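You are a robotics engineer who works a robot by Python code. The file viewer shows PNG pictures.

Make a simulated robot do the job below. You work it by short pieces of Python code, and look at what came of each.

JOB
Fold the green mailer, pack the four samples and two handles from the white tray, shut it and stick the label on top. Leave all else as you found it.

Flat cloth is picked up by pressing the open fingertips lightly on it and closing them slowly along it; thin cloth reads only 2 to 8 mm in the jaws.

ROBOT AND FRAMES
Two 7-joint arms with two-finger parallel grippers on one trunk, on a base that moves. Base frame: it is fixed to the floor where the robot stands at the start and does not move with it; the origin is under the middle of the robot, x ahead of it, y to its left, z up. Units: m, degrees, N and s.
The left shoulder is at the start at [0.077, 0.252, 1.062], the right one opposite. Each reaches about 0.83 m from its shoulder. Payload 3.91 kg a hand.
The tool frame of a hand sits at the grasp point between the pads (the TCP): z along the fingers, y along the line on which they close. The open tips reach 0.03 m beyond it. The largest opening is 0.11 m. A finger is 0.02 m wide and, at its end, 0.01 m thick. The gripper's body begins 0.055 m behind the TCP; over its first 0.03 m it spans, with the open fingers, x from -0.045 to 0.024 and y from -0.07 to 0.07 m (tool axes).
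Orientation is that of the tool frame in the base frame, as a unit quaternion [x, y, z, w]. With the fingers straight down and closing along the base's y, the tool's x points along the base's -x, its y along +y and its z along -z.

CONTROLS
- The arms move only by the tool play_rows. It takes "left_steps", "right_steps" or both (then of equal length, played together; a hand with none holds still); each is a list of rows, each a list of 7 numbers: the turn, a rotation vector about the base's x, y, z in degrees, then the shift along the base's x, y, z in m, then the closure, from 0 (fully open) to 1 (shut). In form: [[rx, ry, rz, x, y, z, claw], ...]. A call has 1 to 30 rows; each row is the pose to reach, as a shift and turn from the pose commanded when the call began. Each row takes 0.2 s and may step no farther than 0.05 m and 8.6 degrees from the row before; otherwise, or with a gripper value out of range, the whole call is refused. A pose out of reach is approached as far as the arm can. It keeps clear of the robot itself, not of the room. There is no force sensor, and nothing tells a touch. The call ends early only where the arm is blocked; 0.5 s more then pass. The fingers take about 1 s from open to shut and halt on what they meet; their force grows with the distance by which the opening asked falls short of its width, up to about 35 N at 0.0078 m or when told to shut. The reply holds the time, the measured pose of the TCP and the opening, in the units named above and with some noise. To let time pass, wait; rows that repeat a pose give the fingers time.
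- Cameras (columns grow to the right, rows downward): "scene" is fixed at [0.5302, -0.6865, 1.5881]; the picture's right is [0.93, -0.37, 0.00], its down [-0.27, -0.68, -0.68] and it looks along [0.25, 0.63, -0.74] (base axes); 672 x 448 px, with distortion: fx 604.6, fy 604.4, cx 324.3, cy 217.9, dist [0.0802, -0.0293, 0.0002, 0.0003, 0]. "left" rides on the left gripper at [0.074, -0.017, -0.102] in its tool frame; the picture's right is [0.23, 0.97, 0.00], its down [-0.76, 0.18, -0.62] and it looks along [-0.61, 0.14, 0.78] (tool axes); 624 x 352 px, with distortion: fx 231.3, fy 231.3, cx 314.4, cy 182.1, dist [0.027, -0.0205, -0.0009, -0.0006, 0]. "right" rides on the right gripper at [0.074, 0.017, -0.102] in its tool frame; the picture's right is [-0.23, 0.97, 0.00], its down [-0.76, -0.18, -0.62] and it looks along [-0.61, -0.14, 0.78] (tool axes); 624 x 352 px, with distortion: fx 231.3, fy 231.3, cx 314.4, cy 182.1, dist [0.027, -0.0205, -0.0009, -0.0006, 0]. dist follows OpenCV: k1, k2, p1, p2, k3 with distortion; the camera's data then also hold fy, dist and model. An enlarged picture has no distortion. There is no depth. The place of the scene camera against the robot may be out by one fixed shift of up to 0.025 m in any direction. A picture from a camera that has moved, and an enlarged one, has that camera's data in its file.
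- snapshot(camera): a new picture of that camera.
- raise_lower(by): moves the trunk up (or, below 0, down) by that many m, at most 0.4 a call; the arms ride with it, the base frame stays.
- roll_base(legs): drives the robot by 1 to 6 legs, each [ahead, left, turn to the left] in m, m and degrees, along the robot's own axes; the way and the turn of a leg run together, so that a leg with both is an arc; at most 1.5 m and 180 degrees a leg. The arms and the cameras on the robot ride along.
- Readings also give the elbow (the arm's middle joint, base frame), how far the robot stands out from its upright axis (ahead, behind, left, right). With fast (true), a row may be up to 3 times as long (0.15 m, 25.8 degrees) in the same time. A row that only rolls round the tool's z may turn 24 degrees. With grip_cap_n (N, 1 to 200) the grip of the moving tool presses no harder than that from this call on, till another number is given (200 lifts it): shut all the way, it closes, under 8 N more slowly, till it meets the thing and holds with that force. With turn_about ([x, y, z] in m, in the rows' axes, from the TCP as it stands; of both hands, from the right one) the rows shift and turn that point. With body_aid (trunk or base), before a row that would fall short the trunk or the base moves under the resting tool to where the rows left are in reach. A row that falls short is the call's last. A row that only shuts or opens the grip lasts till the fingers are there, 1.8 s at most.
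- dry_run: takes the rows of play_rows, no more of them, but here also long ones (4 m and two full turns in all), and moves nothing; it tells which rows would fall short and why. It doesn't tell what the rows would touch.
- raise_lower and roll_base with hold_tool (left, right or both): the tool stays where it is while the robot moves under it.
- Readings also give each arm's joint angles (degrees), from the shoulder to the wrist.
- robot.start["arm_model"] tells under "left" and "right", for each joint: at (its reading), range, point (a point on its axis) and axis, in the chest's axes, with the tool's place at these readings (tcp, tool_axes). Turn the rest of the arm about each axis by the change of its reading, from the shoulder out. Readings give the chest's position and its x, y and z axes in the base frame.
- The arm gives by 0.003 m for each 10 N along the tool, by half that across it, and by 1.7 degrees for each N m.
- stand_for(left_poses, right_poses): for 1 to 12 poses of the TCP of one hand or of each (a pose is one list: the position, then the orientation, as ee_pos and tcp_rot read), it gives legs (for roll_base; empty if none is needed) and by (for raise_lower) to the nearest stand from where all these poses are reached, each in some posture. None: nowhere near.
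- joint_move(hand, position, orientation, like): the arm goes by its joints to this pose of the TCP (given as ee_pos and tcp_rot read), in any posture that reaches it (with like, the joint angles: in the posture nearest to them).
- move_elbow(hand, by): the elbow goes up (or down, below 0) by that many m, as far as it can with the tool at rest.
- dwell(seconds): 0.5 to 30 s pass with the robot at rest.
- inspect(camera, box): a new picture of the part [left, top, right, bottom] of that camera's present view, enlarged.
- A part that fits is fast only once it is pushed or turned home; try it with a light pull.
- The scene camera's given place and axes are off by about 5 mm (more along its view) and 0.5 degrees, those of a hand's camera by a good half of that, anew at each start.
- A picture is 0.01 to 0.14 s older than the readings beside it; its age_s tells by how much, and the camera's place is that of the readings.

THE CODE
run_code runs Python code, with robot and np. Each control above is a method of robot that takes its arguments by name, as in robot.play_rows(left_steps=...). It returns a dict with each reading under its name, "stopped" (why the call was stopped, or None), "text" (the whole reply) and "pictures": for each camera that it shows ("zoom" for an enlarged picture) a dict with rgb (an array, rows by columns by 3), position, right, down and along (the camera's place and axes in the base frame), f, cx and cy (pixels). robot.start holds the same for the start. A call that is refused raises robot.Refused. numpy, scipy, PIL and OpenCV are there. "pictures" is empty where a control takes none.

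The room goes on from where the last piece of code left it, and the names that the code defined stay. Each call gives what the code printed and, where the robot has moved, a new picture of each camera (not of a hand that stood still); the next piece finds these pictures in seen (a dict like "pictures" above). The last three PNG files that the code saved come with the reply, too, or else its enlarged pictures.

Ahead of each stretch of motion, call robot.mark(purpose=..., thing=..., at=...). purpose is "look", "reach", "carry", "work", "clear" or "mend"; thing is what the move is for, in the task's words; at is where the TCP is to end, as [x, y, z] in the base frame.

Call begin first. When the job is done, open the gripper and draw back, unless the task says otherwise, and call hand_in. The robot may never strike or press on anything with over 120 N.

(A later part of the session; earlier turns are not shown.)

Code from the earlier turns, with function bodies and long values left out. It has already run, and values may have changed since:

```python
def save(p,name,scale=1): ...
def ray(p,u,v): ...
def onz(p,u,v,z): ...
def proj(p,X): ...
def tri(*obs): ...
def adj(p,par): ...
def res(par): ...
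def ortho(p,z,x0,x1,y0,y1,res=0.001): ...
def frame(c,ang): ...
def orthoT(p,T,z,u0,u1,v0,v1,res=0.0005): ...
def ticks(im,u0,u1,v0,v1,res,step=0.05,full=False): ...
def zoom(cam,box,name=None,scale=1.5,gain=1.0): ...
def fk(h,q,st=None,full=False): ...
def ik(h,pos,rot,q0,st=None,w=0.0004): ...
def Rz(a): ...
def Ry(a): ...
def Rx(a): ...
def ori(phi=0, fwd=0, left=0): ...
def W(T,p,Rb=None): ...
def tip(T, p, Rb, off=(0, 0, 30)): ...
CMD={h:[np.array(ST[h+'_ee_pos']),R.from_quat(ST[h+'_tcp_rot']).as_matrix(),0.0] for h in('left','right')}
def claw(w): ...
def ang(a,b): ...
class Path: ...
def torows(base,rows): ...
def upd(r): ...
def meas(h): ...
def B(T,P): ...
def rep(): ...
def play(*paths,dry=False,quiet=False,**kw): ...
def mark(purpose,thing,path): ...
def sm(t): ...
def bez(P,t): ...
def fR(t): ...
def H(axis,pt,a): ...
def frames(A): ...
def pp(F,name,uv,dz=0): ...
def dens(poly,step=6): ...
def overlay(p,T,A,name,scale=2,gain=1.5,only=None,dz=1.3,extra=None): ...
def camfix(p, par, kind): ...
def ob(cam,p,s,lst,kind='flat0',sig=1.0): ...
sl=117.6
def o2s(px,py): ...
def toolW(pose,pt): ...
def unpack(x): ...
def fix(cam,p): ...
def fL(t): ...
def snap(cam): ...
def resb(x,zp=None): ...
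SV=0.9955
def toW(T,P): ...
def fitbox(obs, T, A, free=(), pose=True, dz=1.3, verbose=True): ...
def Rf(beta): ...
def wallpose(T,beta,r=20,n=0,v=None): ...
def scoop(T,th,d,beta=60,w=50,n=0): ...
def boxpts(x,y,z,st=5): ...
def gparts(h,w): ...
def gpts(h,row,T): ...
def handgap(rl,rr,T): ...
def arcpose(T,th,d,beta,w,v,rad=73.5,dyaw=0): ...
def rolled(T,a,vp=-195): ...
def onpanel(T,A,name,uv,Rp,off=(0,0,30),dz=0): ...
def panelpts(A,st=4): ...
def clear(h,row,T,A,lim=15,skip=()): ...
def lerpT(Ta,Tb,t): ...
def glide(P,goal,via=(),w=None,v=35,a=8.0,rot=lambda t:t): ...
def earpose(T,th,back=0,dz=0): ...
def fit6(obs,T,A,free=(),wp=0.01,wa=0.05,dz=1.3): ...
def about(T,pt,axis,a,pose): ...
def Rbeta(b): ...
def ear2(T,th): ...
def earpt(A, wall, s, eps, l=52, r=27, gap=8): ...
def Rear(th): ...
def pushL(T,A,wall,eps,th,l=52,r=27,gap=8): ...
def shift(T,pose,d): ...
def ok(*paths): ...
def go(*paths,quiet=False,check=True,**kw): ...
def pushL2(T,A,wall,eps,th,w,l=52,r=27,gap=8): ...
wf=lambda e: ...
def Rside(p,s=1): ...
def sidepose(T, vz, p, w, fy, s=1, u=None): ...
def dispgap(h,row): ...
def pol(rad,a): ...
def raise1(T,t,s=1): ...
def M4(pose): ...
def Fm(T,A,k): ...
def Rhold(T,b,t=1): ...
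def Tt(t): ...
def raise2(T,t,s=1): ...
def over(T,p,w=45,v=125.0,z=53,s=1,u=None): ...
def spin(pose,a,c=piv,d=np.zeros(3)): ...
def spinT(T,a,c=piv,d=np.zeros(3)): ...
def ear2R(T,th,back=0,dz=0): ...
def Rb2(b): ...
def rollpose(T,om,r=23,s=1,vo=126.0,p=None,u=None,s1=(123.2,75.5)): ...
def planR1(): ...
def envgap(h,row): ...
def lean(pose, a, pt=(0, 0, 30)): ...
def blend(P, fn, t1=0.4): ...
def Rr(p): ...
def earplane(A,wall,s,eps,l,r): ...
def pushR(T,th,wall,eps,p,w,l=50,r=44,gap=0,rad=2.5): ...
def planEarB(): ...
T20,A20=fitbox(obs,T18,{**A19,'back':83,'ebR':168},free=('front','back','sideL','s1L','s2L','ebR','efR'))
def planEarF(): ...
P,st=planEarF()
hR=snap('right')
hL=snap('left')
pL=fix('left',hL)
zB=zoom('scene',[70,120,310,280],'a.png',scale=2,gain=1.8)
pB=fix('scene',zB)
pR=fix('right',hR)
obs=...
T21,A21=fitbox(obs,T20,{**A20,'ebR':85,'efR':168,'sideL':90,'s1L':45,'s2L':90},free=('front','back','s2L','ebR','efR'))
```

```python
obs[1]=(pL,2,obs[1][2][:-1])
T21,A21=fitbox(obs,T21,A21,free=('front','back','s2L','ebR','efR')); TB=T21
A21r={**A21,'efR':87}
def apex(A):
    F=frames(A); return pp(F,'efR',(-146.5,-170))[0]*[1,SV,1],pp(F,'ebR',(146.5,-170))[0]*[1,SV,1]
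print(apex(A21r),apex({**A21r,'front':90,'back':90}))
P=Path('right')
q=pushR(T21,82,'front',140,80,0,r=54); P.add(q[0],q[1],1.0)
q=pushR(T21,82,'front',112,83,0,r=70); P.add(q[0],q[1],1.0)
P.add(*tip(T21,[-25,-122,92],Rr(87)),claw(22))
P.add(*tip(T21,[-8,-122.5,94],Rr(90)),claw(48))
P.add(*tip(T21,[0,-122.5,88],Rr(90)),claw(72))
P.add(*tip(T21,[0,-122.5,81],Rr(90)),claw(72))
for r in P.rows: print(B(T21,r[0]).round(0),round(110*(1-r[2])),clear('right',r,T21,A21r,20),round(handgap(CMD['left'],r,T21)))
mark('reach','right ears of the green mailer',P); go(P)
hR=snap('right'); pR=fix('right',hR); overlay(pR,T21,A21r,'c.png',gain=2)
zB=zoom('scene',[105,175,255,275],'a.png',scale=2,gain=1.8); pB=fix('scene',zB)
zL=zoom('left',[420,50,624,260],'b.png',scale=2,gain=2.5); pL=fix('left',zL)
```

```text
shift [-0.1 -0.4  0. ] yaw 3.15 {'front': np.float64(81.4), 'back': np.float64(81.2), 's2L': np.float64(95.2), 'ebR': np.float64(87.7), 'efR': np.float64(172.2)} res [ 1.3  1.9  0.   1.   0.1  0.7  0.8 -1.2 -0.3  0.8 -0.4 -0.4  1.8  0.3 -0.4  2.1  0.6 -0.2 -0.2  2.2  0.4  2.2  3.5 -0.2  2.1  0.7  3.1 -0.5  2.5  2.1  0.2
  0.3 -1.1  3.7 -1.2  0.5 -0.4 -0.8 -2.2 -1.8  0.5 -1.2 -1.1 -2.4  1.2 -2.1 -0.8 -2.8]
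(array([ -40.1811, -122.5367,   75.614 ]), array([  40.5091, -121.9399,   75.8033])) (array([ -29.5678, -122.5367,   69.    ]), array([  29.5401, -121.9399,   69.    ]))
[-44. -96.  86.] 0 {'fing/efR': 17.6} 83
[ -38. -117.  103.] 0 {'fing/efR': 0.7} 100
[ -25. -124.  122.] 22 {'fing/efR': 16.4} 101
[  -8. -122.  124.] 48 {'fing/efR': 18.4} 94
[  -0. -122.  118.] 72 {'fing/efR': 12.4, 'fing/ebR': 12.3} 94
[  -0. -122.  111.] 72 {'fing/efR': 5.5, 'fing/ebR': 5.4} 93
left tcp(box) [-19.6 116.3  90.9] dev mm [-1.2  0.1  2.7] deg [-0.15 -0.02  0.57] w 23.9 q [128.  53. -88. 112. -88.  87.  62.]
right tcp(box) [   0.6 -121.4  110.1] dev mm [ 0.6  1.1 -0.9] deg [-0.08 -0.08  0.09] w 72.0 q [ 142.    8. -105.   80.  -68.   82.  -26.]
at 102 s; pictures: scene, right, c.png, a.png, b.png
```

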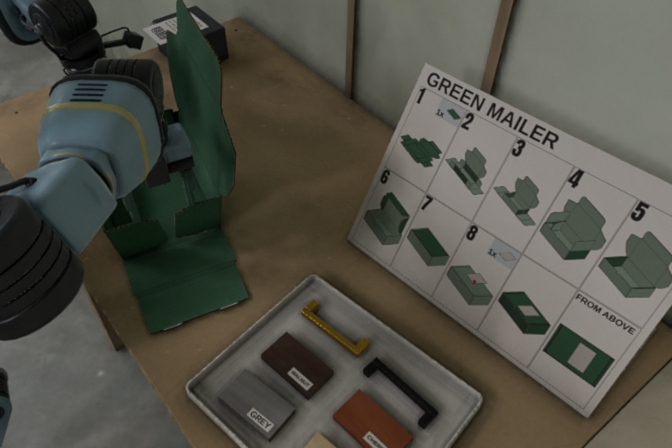

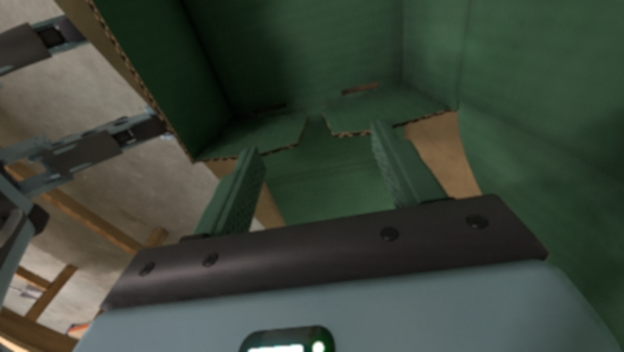

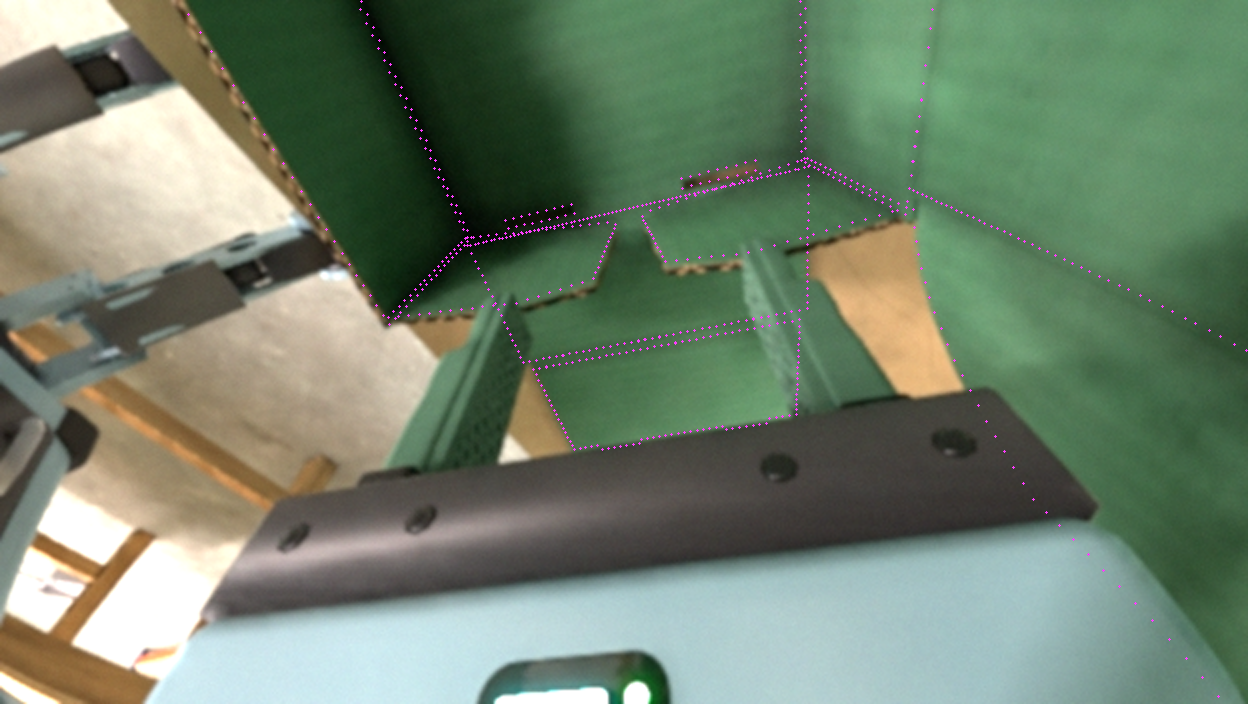

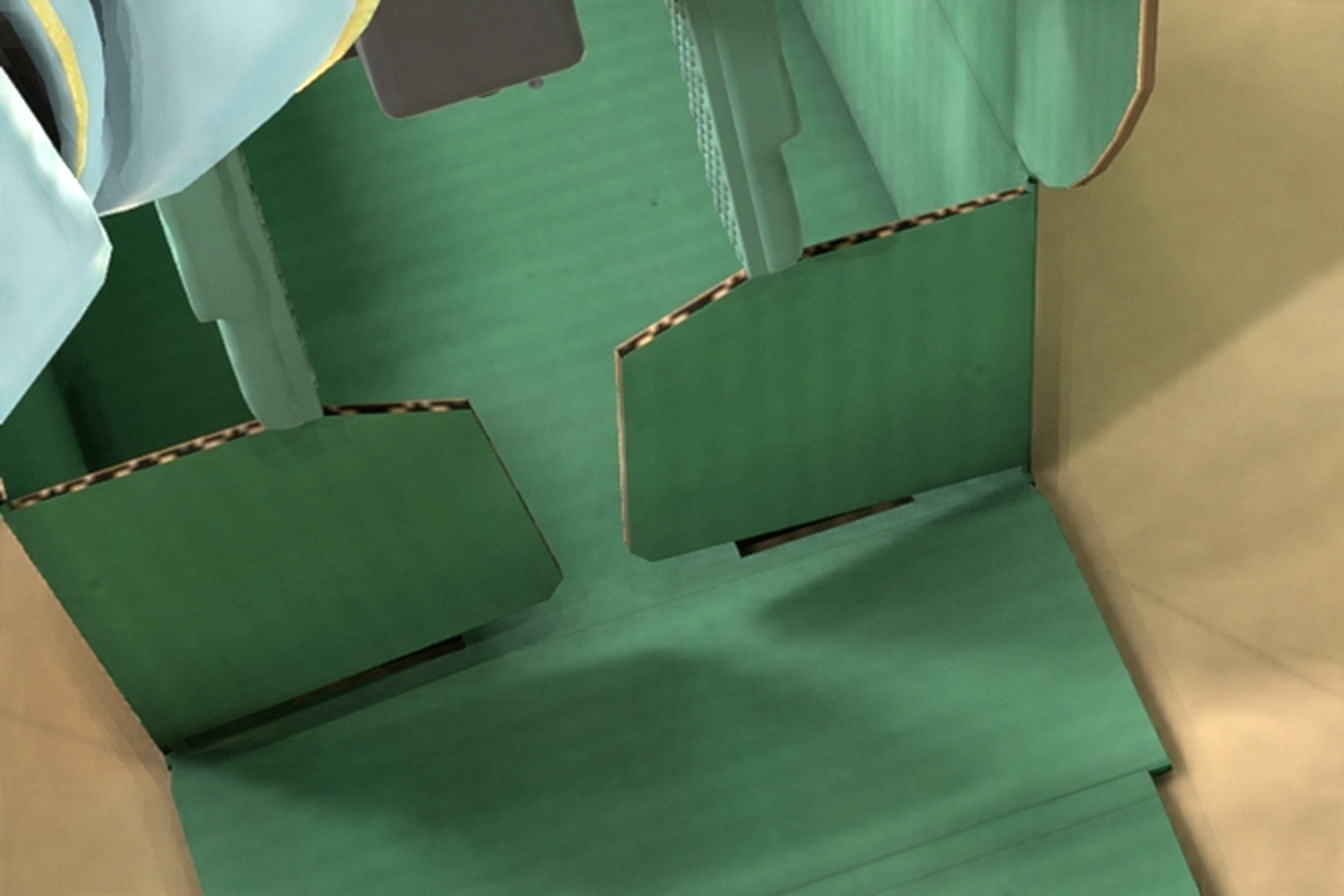

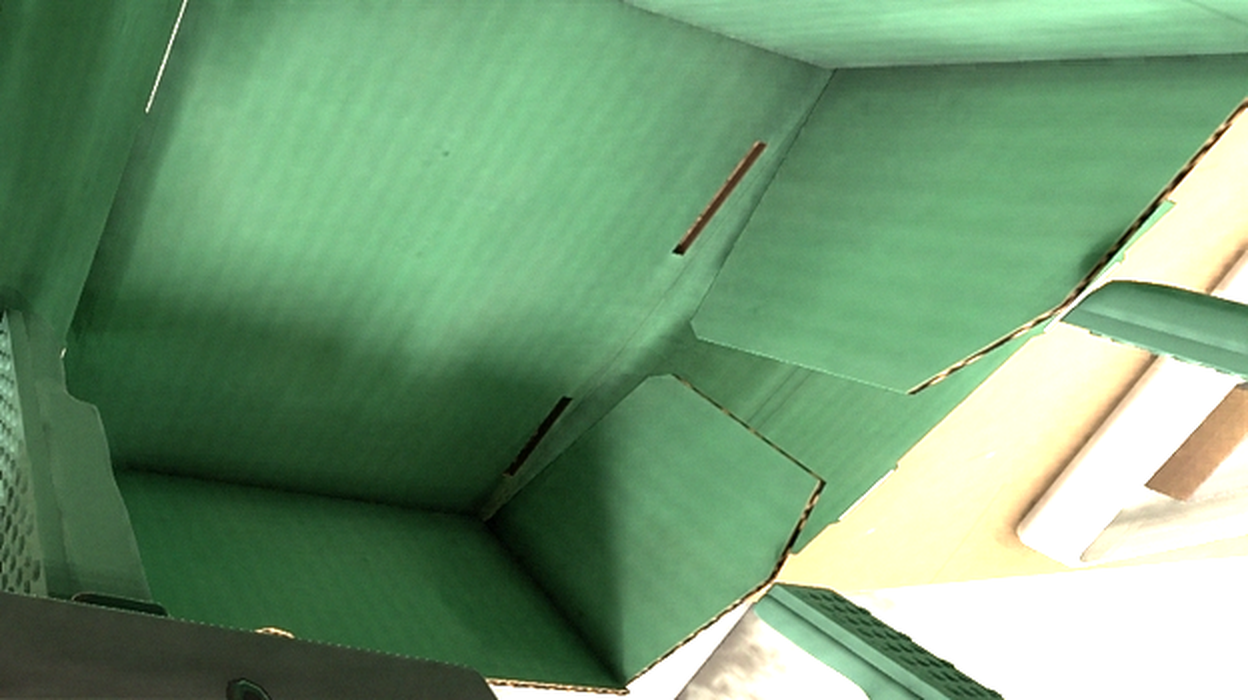

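```python
P=Path('right')
P.add(*tip(T21,[0,-123,76],Rr(90)),claw(72))
for z,w in[(73,64),(70,56),(67.5,48)]: P.add(*tip(T21,[0,-123,z],Rr(90)),claw(w))
mark('work','front and back walls of the green mailer',P); go(P)
zB=zoom('scene',[105,175,255,275],'a.png',scale=2,gain=1.8); pB=fix('scene',zB)
zL=zoom('left',[230,0,624,260],'b.png',scale=2,gain=2.5); pL=fix('left',zL)
overlay(pL,T21,{**A21r,'front':90,'back':90,'s1L':75,'s2L':70},'c.png',gain=2.5)
```

```text
left tcp(box) [-19.7 116.4  90.5] dev mm [-1.3  0.2  2.3] deg [ 0.08 -0.14  0.59] w 24.0 q [128.  53. -88. 112. -88.  87.  62.]
right tcp(box) [  -0.4 -123.6  102.1] dev mm [-0.4 -0.6  4.6] deg [-0.08 -0.08  0.09] w 47.0 q [ 141.    8. -105.   80.  -69.   82.  -26.]
at 104 s; pictures: scene, right, a.png, b.png, c.png
```

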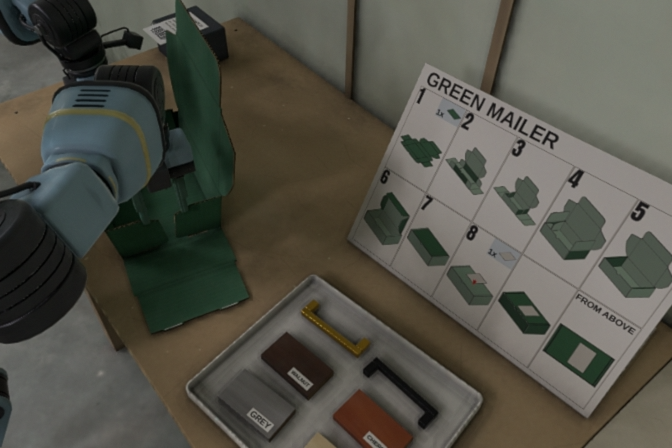

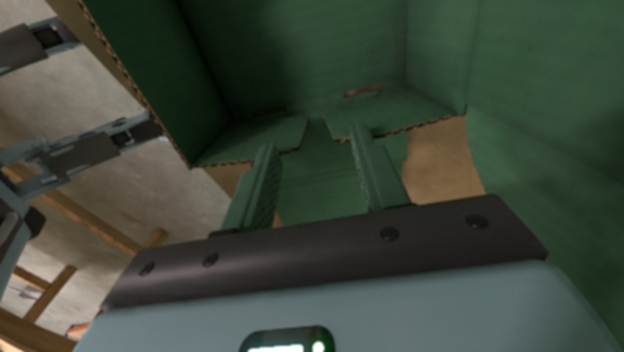

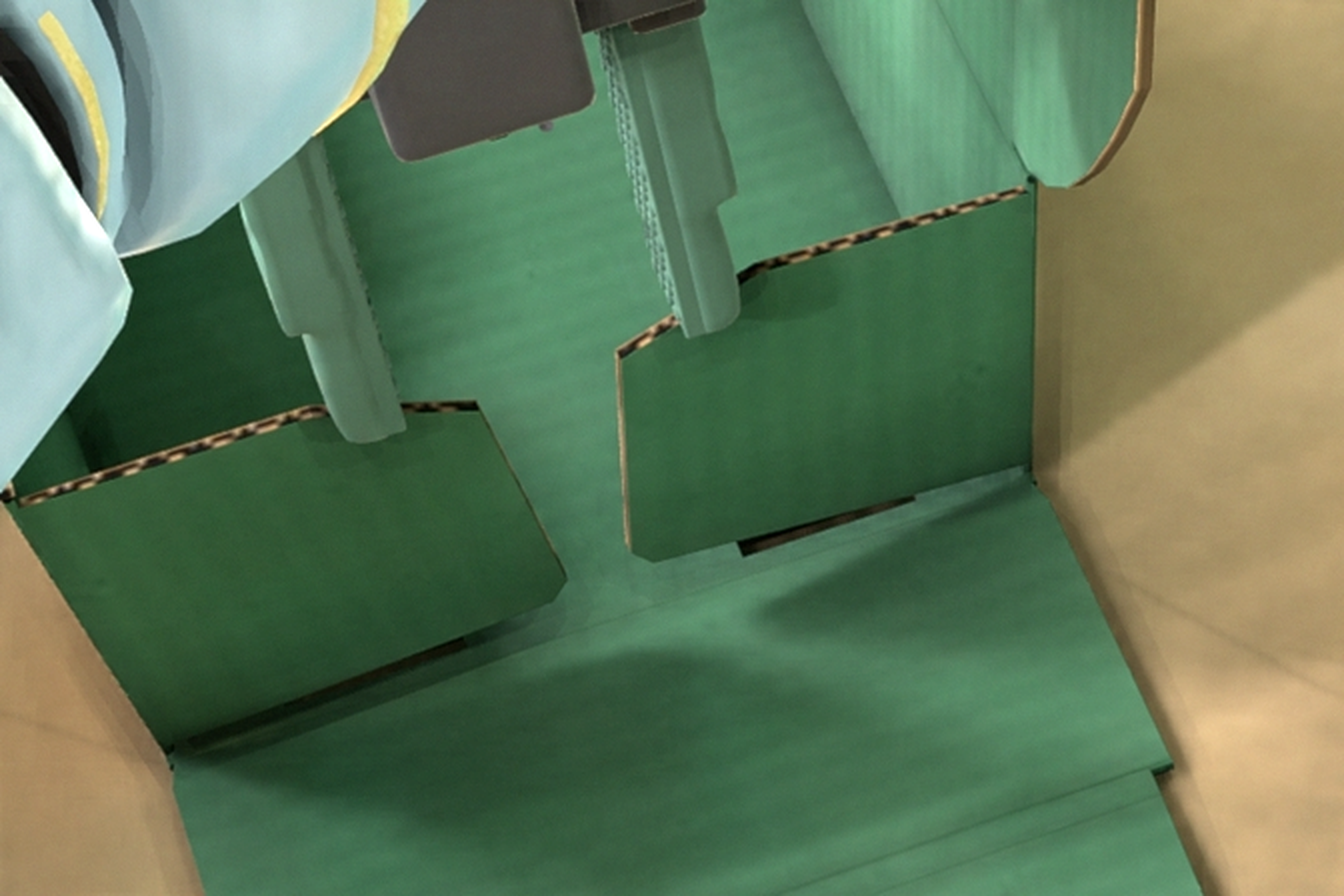

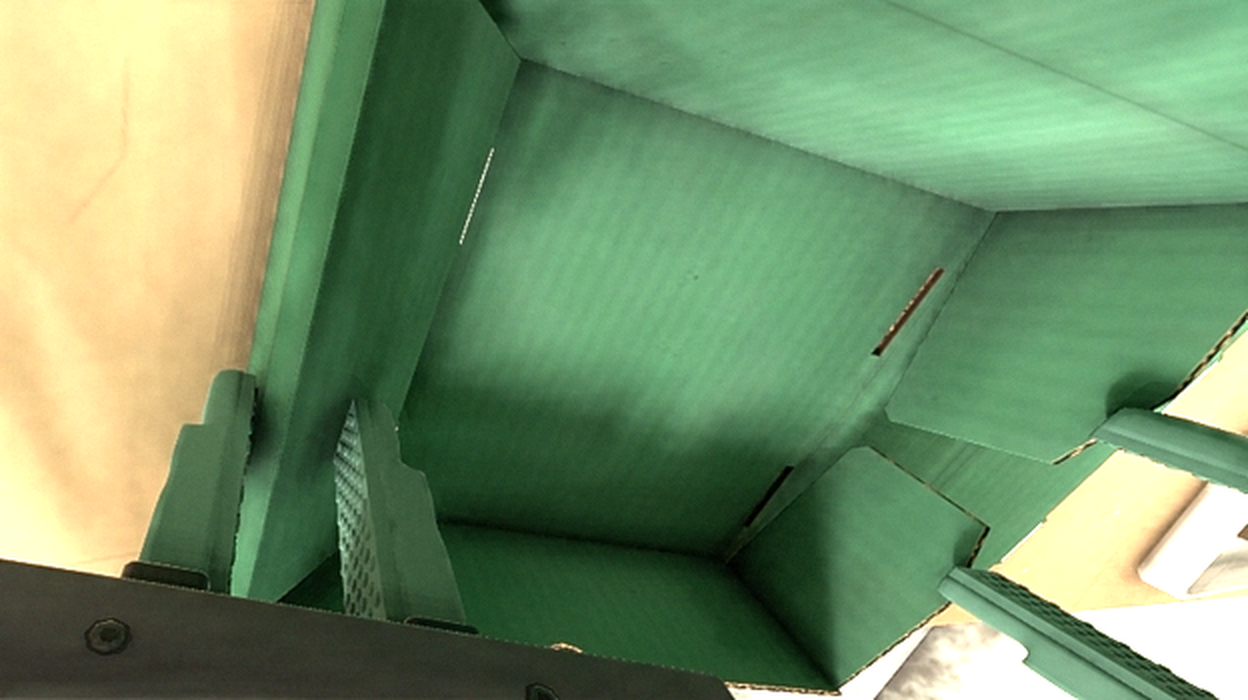

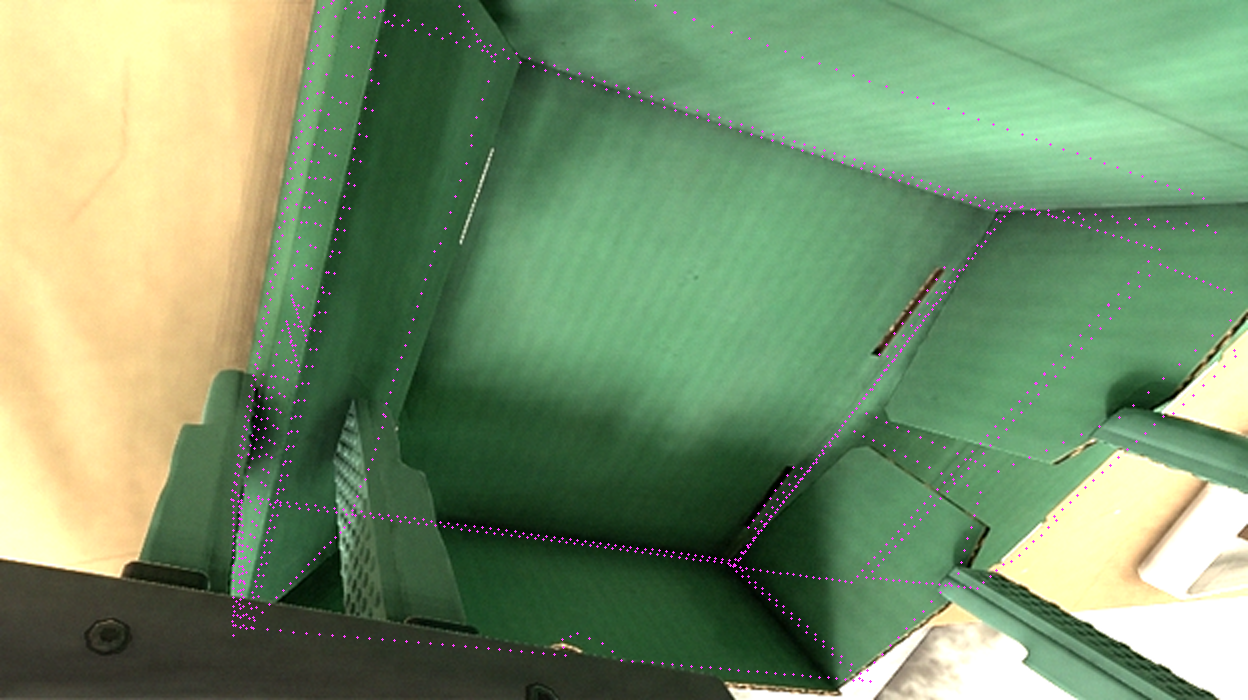

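```python
PL=Path('left'); p0,r0,c0=PL.cur
for k in(0.5,1.0): PL.add(*shift(T21,(p0,r0),[0,-3.1*k,8.8*k]),claw(23.5+6.2*k))
PR=Path('right'); PR.wait(1)
for z,w in[(66.5,42),(64.5,36),(62.5,30)]: PR.add(*tip(T21,[0,-123,z],Rr(90)),claw(w))
mark('work','front and back walls of the green mailer',PR); go(PL,PR)
zB=zoom('scene',[105,175,255,275],'a.png',scale=2,gain=1.8); pB=fix('scene',zB)
zL=zoom('left',[230,0,624,260],'b.png',scale=2,gain=2.5); pL=fix('left',zL)
overlay(pL,T21,{**A21r,'front':90,'back':90,'s1L':60,'s2L':60},'c.png',gain=2.5)
```

```text
left tcp(box) [-20.1 112.7  96. ] dev mm [-1.7 -0.4 -1. ] deg [-0.04 -0.02  0.69] w 28.3 q [129.  52. -88. 112. -87.  88.  62.]
right tcp(box) [   0.5 -123.4   97. ] dev mm [ 0.5 -0.4  4.5] deg [-0.17 -0.32  0.09] w 29.7 q [ 141.    8. -106.   80.  -70.   81.  -26.]
at 105 s; pictures: scene, right, left, a.png, b.png, c.png
```

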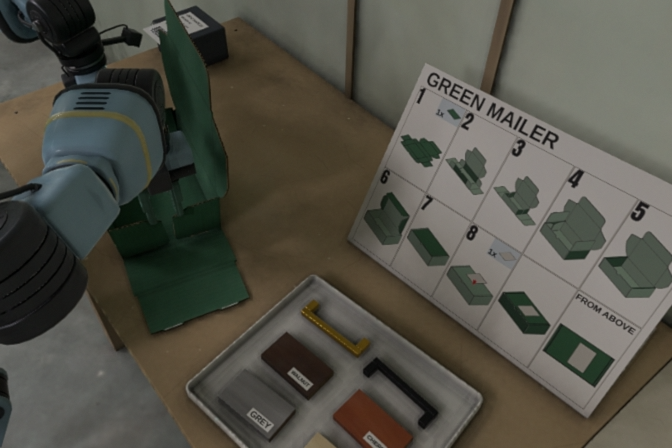

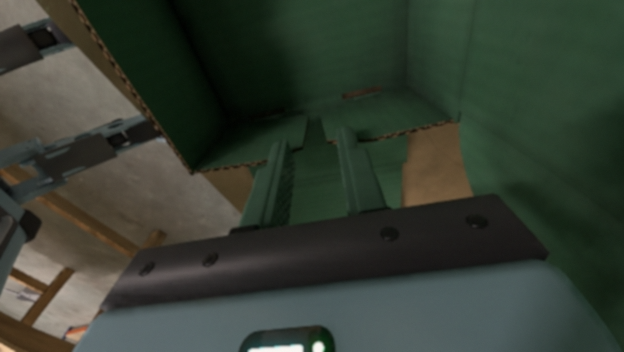

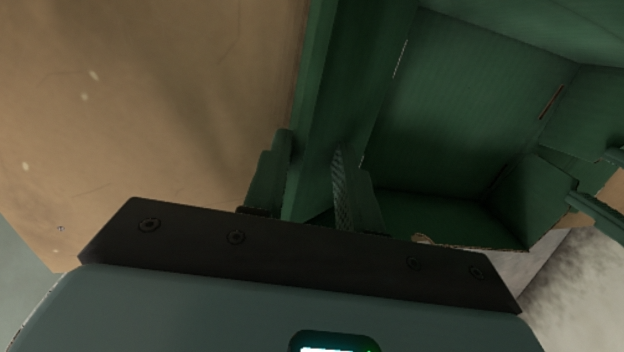

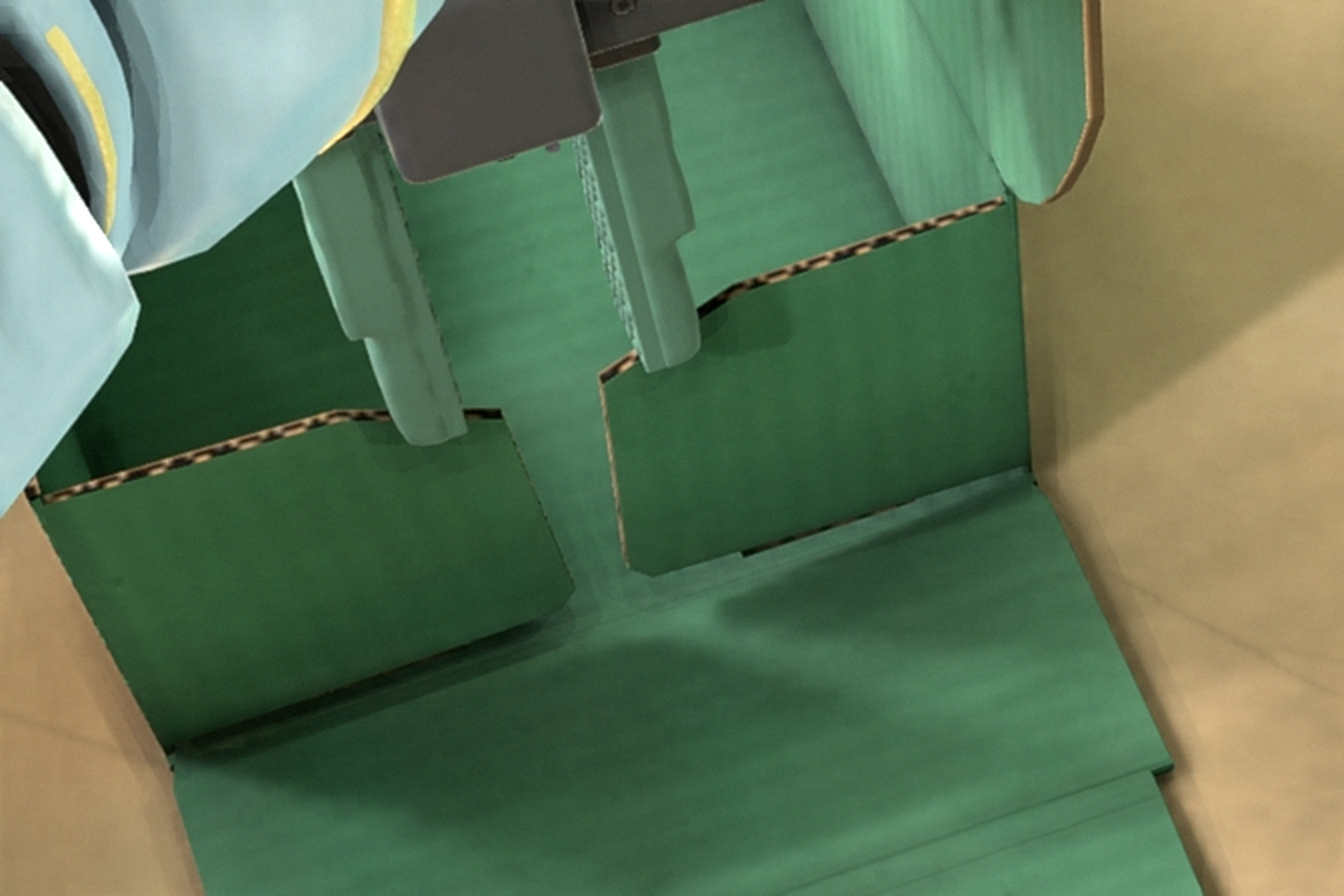

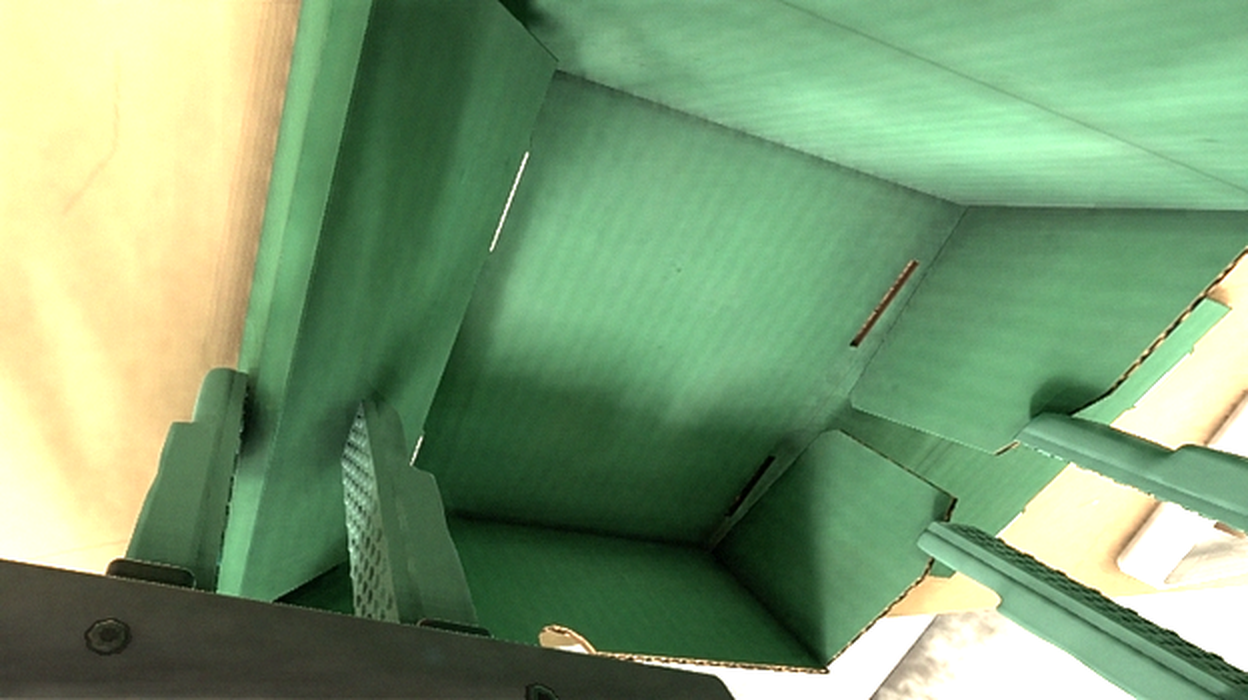

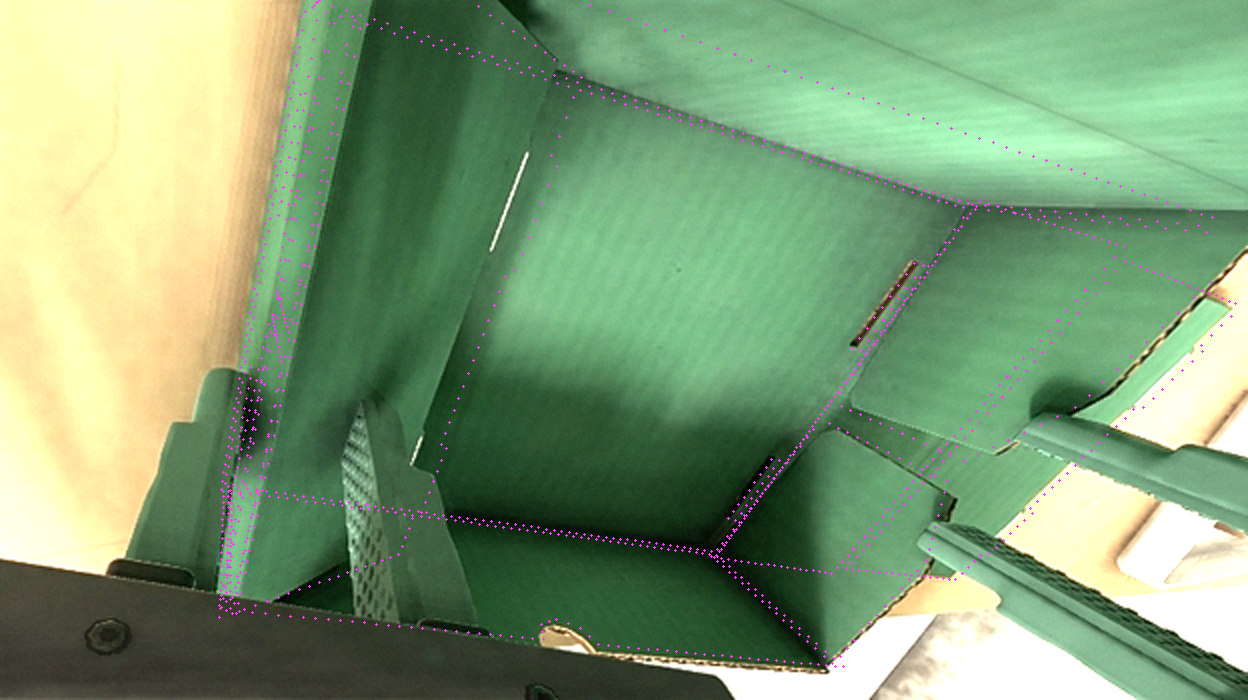

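```python
PR=Path('right')
for z,w in[(61,24),(59,18.5),(57.5,13)]: PR.add(*tip(T21,[0,-123.5,z],Rr(90)),claw(w))
mark('work','front and back walls of the green mailer',PR); go(PR)
zB=zoom('scene',[105,175,255,275],'a.png',scale=2,gain=1.8); pB=fix('scene',zB)
zL=zoom('left',[230,0,624,260],'b.png',scale=2,gain=2.5); pL=fix('left',zL)
overlay(pL,T21,{**A21r,'front':90,'back':90,'s1L':60,'s2L':66},'c.png',gain=2.5)
```

```text
left tcp(box) [-19.7 112.3  96. ] dev mm [-1.3 -0.8 -1. ] deg [-0.04 -0.02  0.69] w 29.8 q [130.  52. -87. 112. -87.  89.  62.]
right tcp(box) [   0.6 -122.6   91. ] dev mm [0.6 0.9 3.5] deg [-0.18 -0.48  0.09] w 11.6 q [ 142.    8. -107.   81.  -68.   80.  -26.]
at 105 s; pictures: scene, right, a.png, b.png, c.png
```

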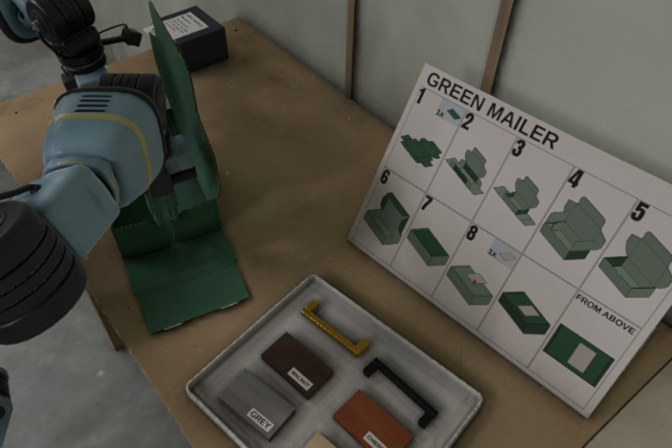

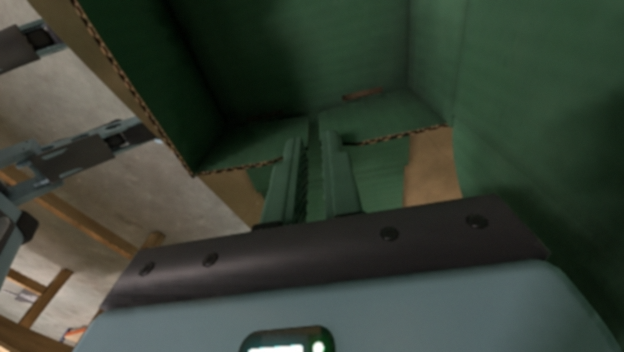

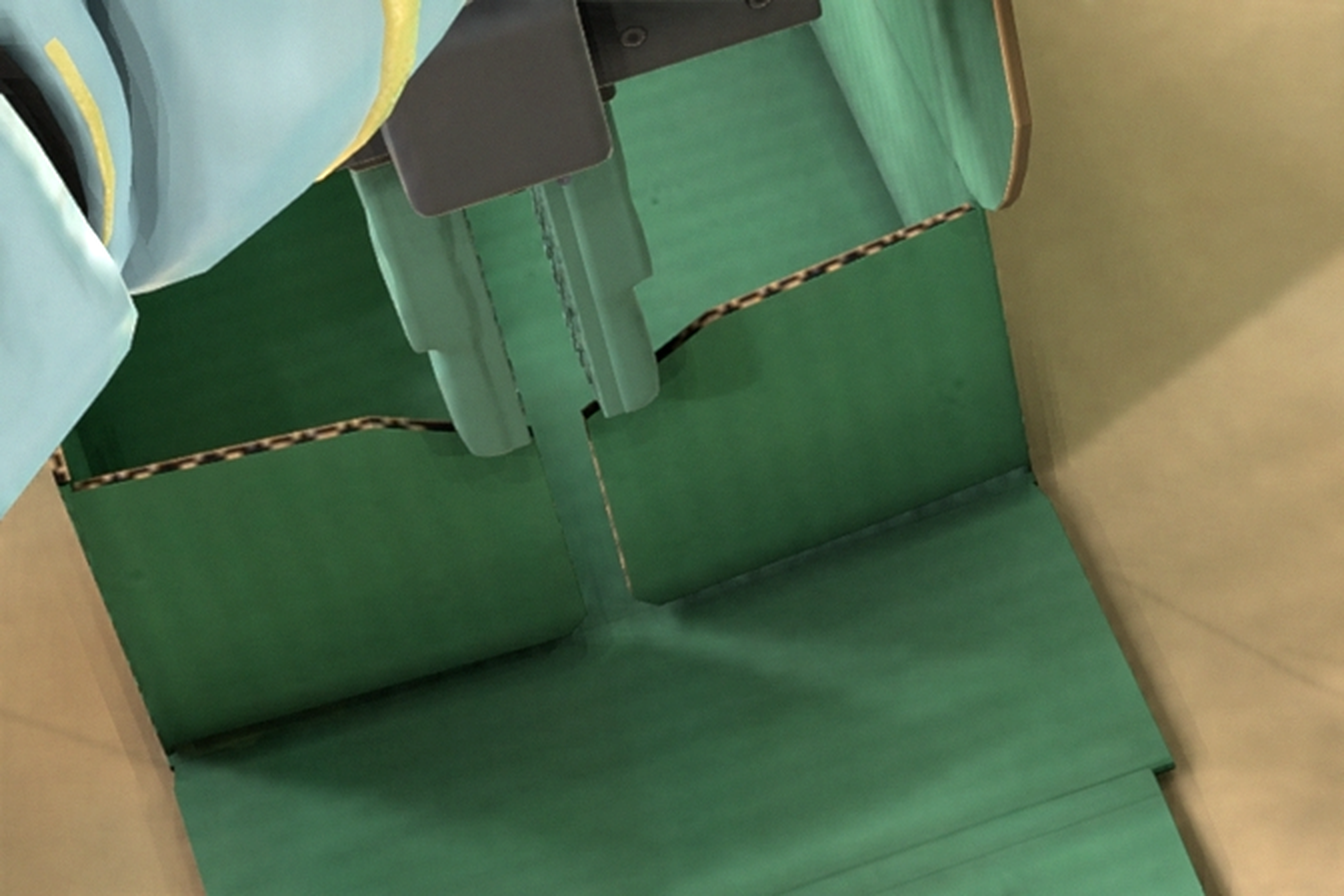

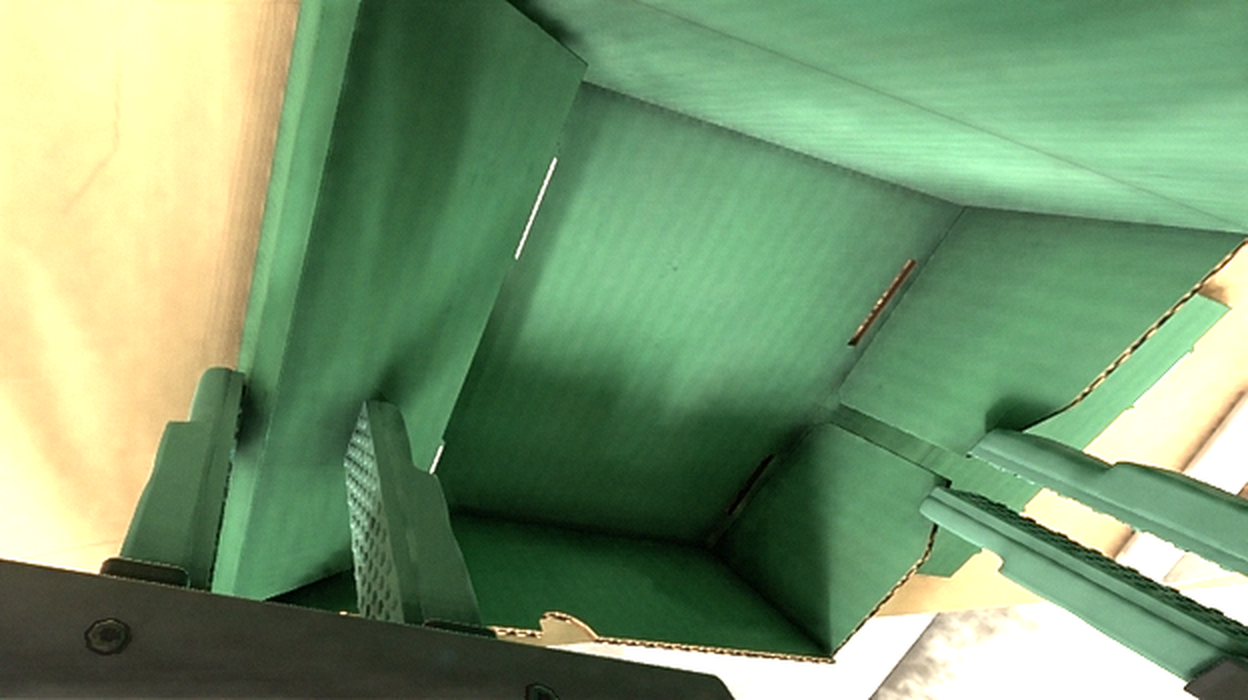

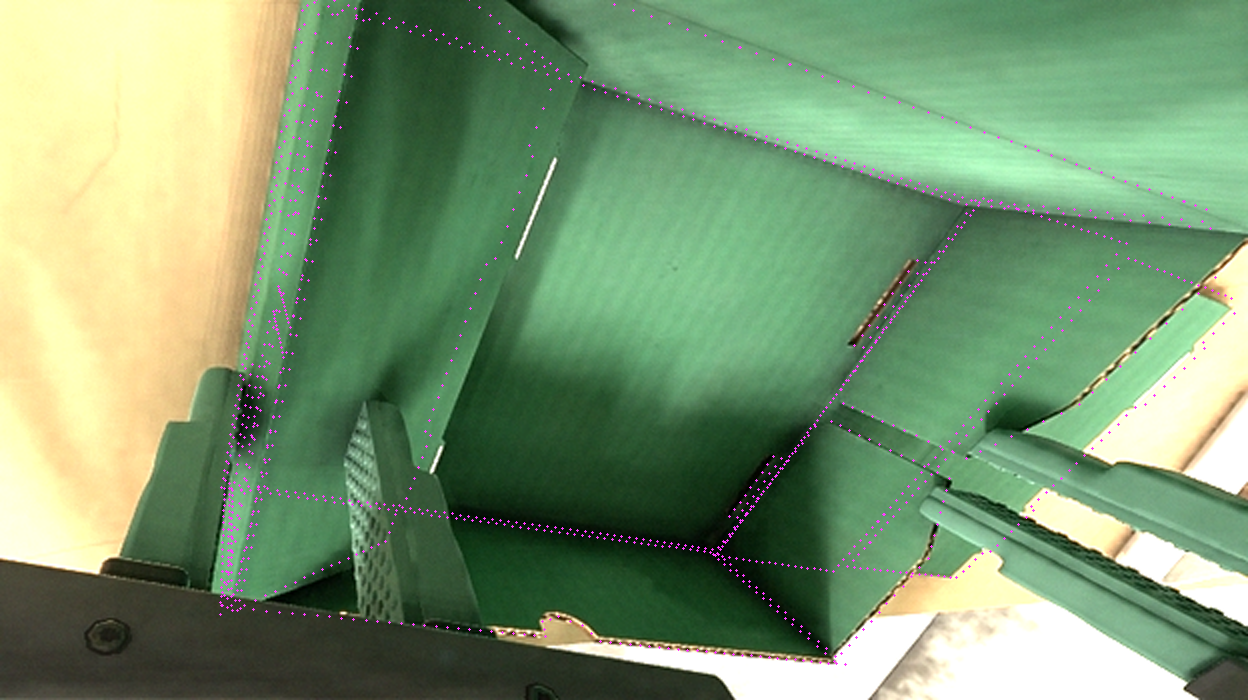

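```python
def hingeL(s1): a=np.radians(s1); return np.array([123.2-6*np.sin(a),75.5+6*np.cos(a)])
def lockpose(T,U,p,ln=7,s=1,u=-16,vo=125.0,wsq=0):
    # inner fingertip's corner at U=(|v|,z); the outer pad lies on the outer wall (its tip below 90, the wall's top above)
    y=np.array([np.sin(np.radians(p)),-np.cos(np.radians(p))])
    w=(vo-U[0])/y[0] if p<=90 else (np.array([vo,76.0])-U)@y
    q=lean(sidepose(T,(U[0],U[1]+10*np.sin(np.radians(abs(ln)))),p,w,w/2,s,u),ln)
    return q[0],q[1],max(w-wsq,0)
def armU(om,s1,r): a=np.radians(om-np.degrees(1.35/r)); return hingeL(s1)+r*np.array([np.cos(a),np.sin(a)])
def f1(t):
    om=211+35*t; return lockpose(T21,armU(om,60+18*t,26)-[0,1.2*t],85.4+10.6*t,7+2*t,u=-15.5,wsq=1.2*t)
print(B(T21,f1(0)[0]),f1(0)[2],B(T21,CMD['left'][0]))
P=Path('left'); P.curve(blend(P,f1,0.4),v=5,a=3)
A22={**A21r,'front':90,'back':90,'lid':1}
for r in P.rows: print(B(T21,r[0]).round(1),round(110*(1-r[2]),1),clear('left',r,T21,A22,20,skip=[('fing',k) for k in('s2L','s1L','sideL','efL','ebL')]),round(handgap(r,CMD['right'],T21)))
mark('work','left side wall of the green mailer',P); go(P)
zL=zoom('left',[230,0,624,260],'b.png',scale=2,gain=2.5); pL=fix('left',zL)
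overlay(pL,T21,{**A22,'s1L':78,'s2L':78},'c.png',gain=2.5)
zC=zoom('scene',[80,100,215,190],'a.png',scale=2,gain=2.2)
```

```text
[-19.1561 112.4143  95.9781] 30.044232067967858 [-18.415  113.1026  96.9867]
[-19.1 112.3  93.3] 27.7 {'cam/lid': 10.8, 'cam/tuck': 15.5, 'cam/wingL': 10.5} 85
[-19.7 111.9  89.9] 25.3 {'cam/lid': 12.3, 'cam/tuck': 16.3, 'cam/wingL': 12.3} 81
[-19.9 112.5  87.1] 23.1 {'cam/lid': 13.6, 'cam/tuck': 18.2, 'cam/wingL': 13.6} 76
[-20.2 113.3  84.5] 20.6 {'cam/lid': 14.8, 'cam/wingL': 14.8} 72
left tcp(box) [-20.3 112.9  87.1] dev mm [-0.1 -0.4  2.6] deg [-0.29  0.09  0.41] w 20.2 q [131.  48. -91. 113. -93.  95.  68.]
right tcp(box) [   0.6 -122.7   91. ] dev mm [0.6 0.8 3.5] deg [-0.18 -0.48  0.09] w 11.6 q [ 142.    8. -107.   81.  -68.   80.  -26.]
at 107 s; pictures: scene, left, b.png, c.png, a.png
```

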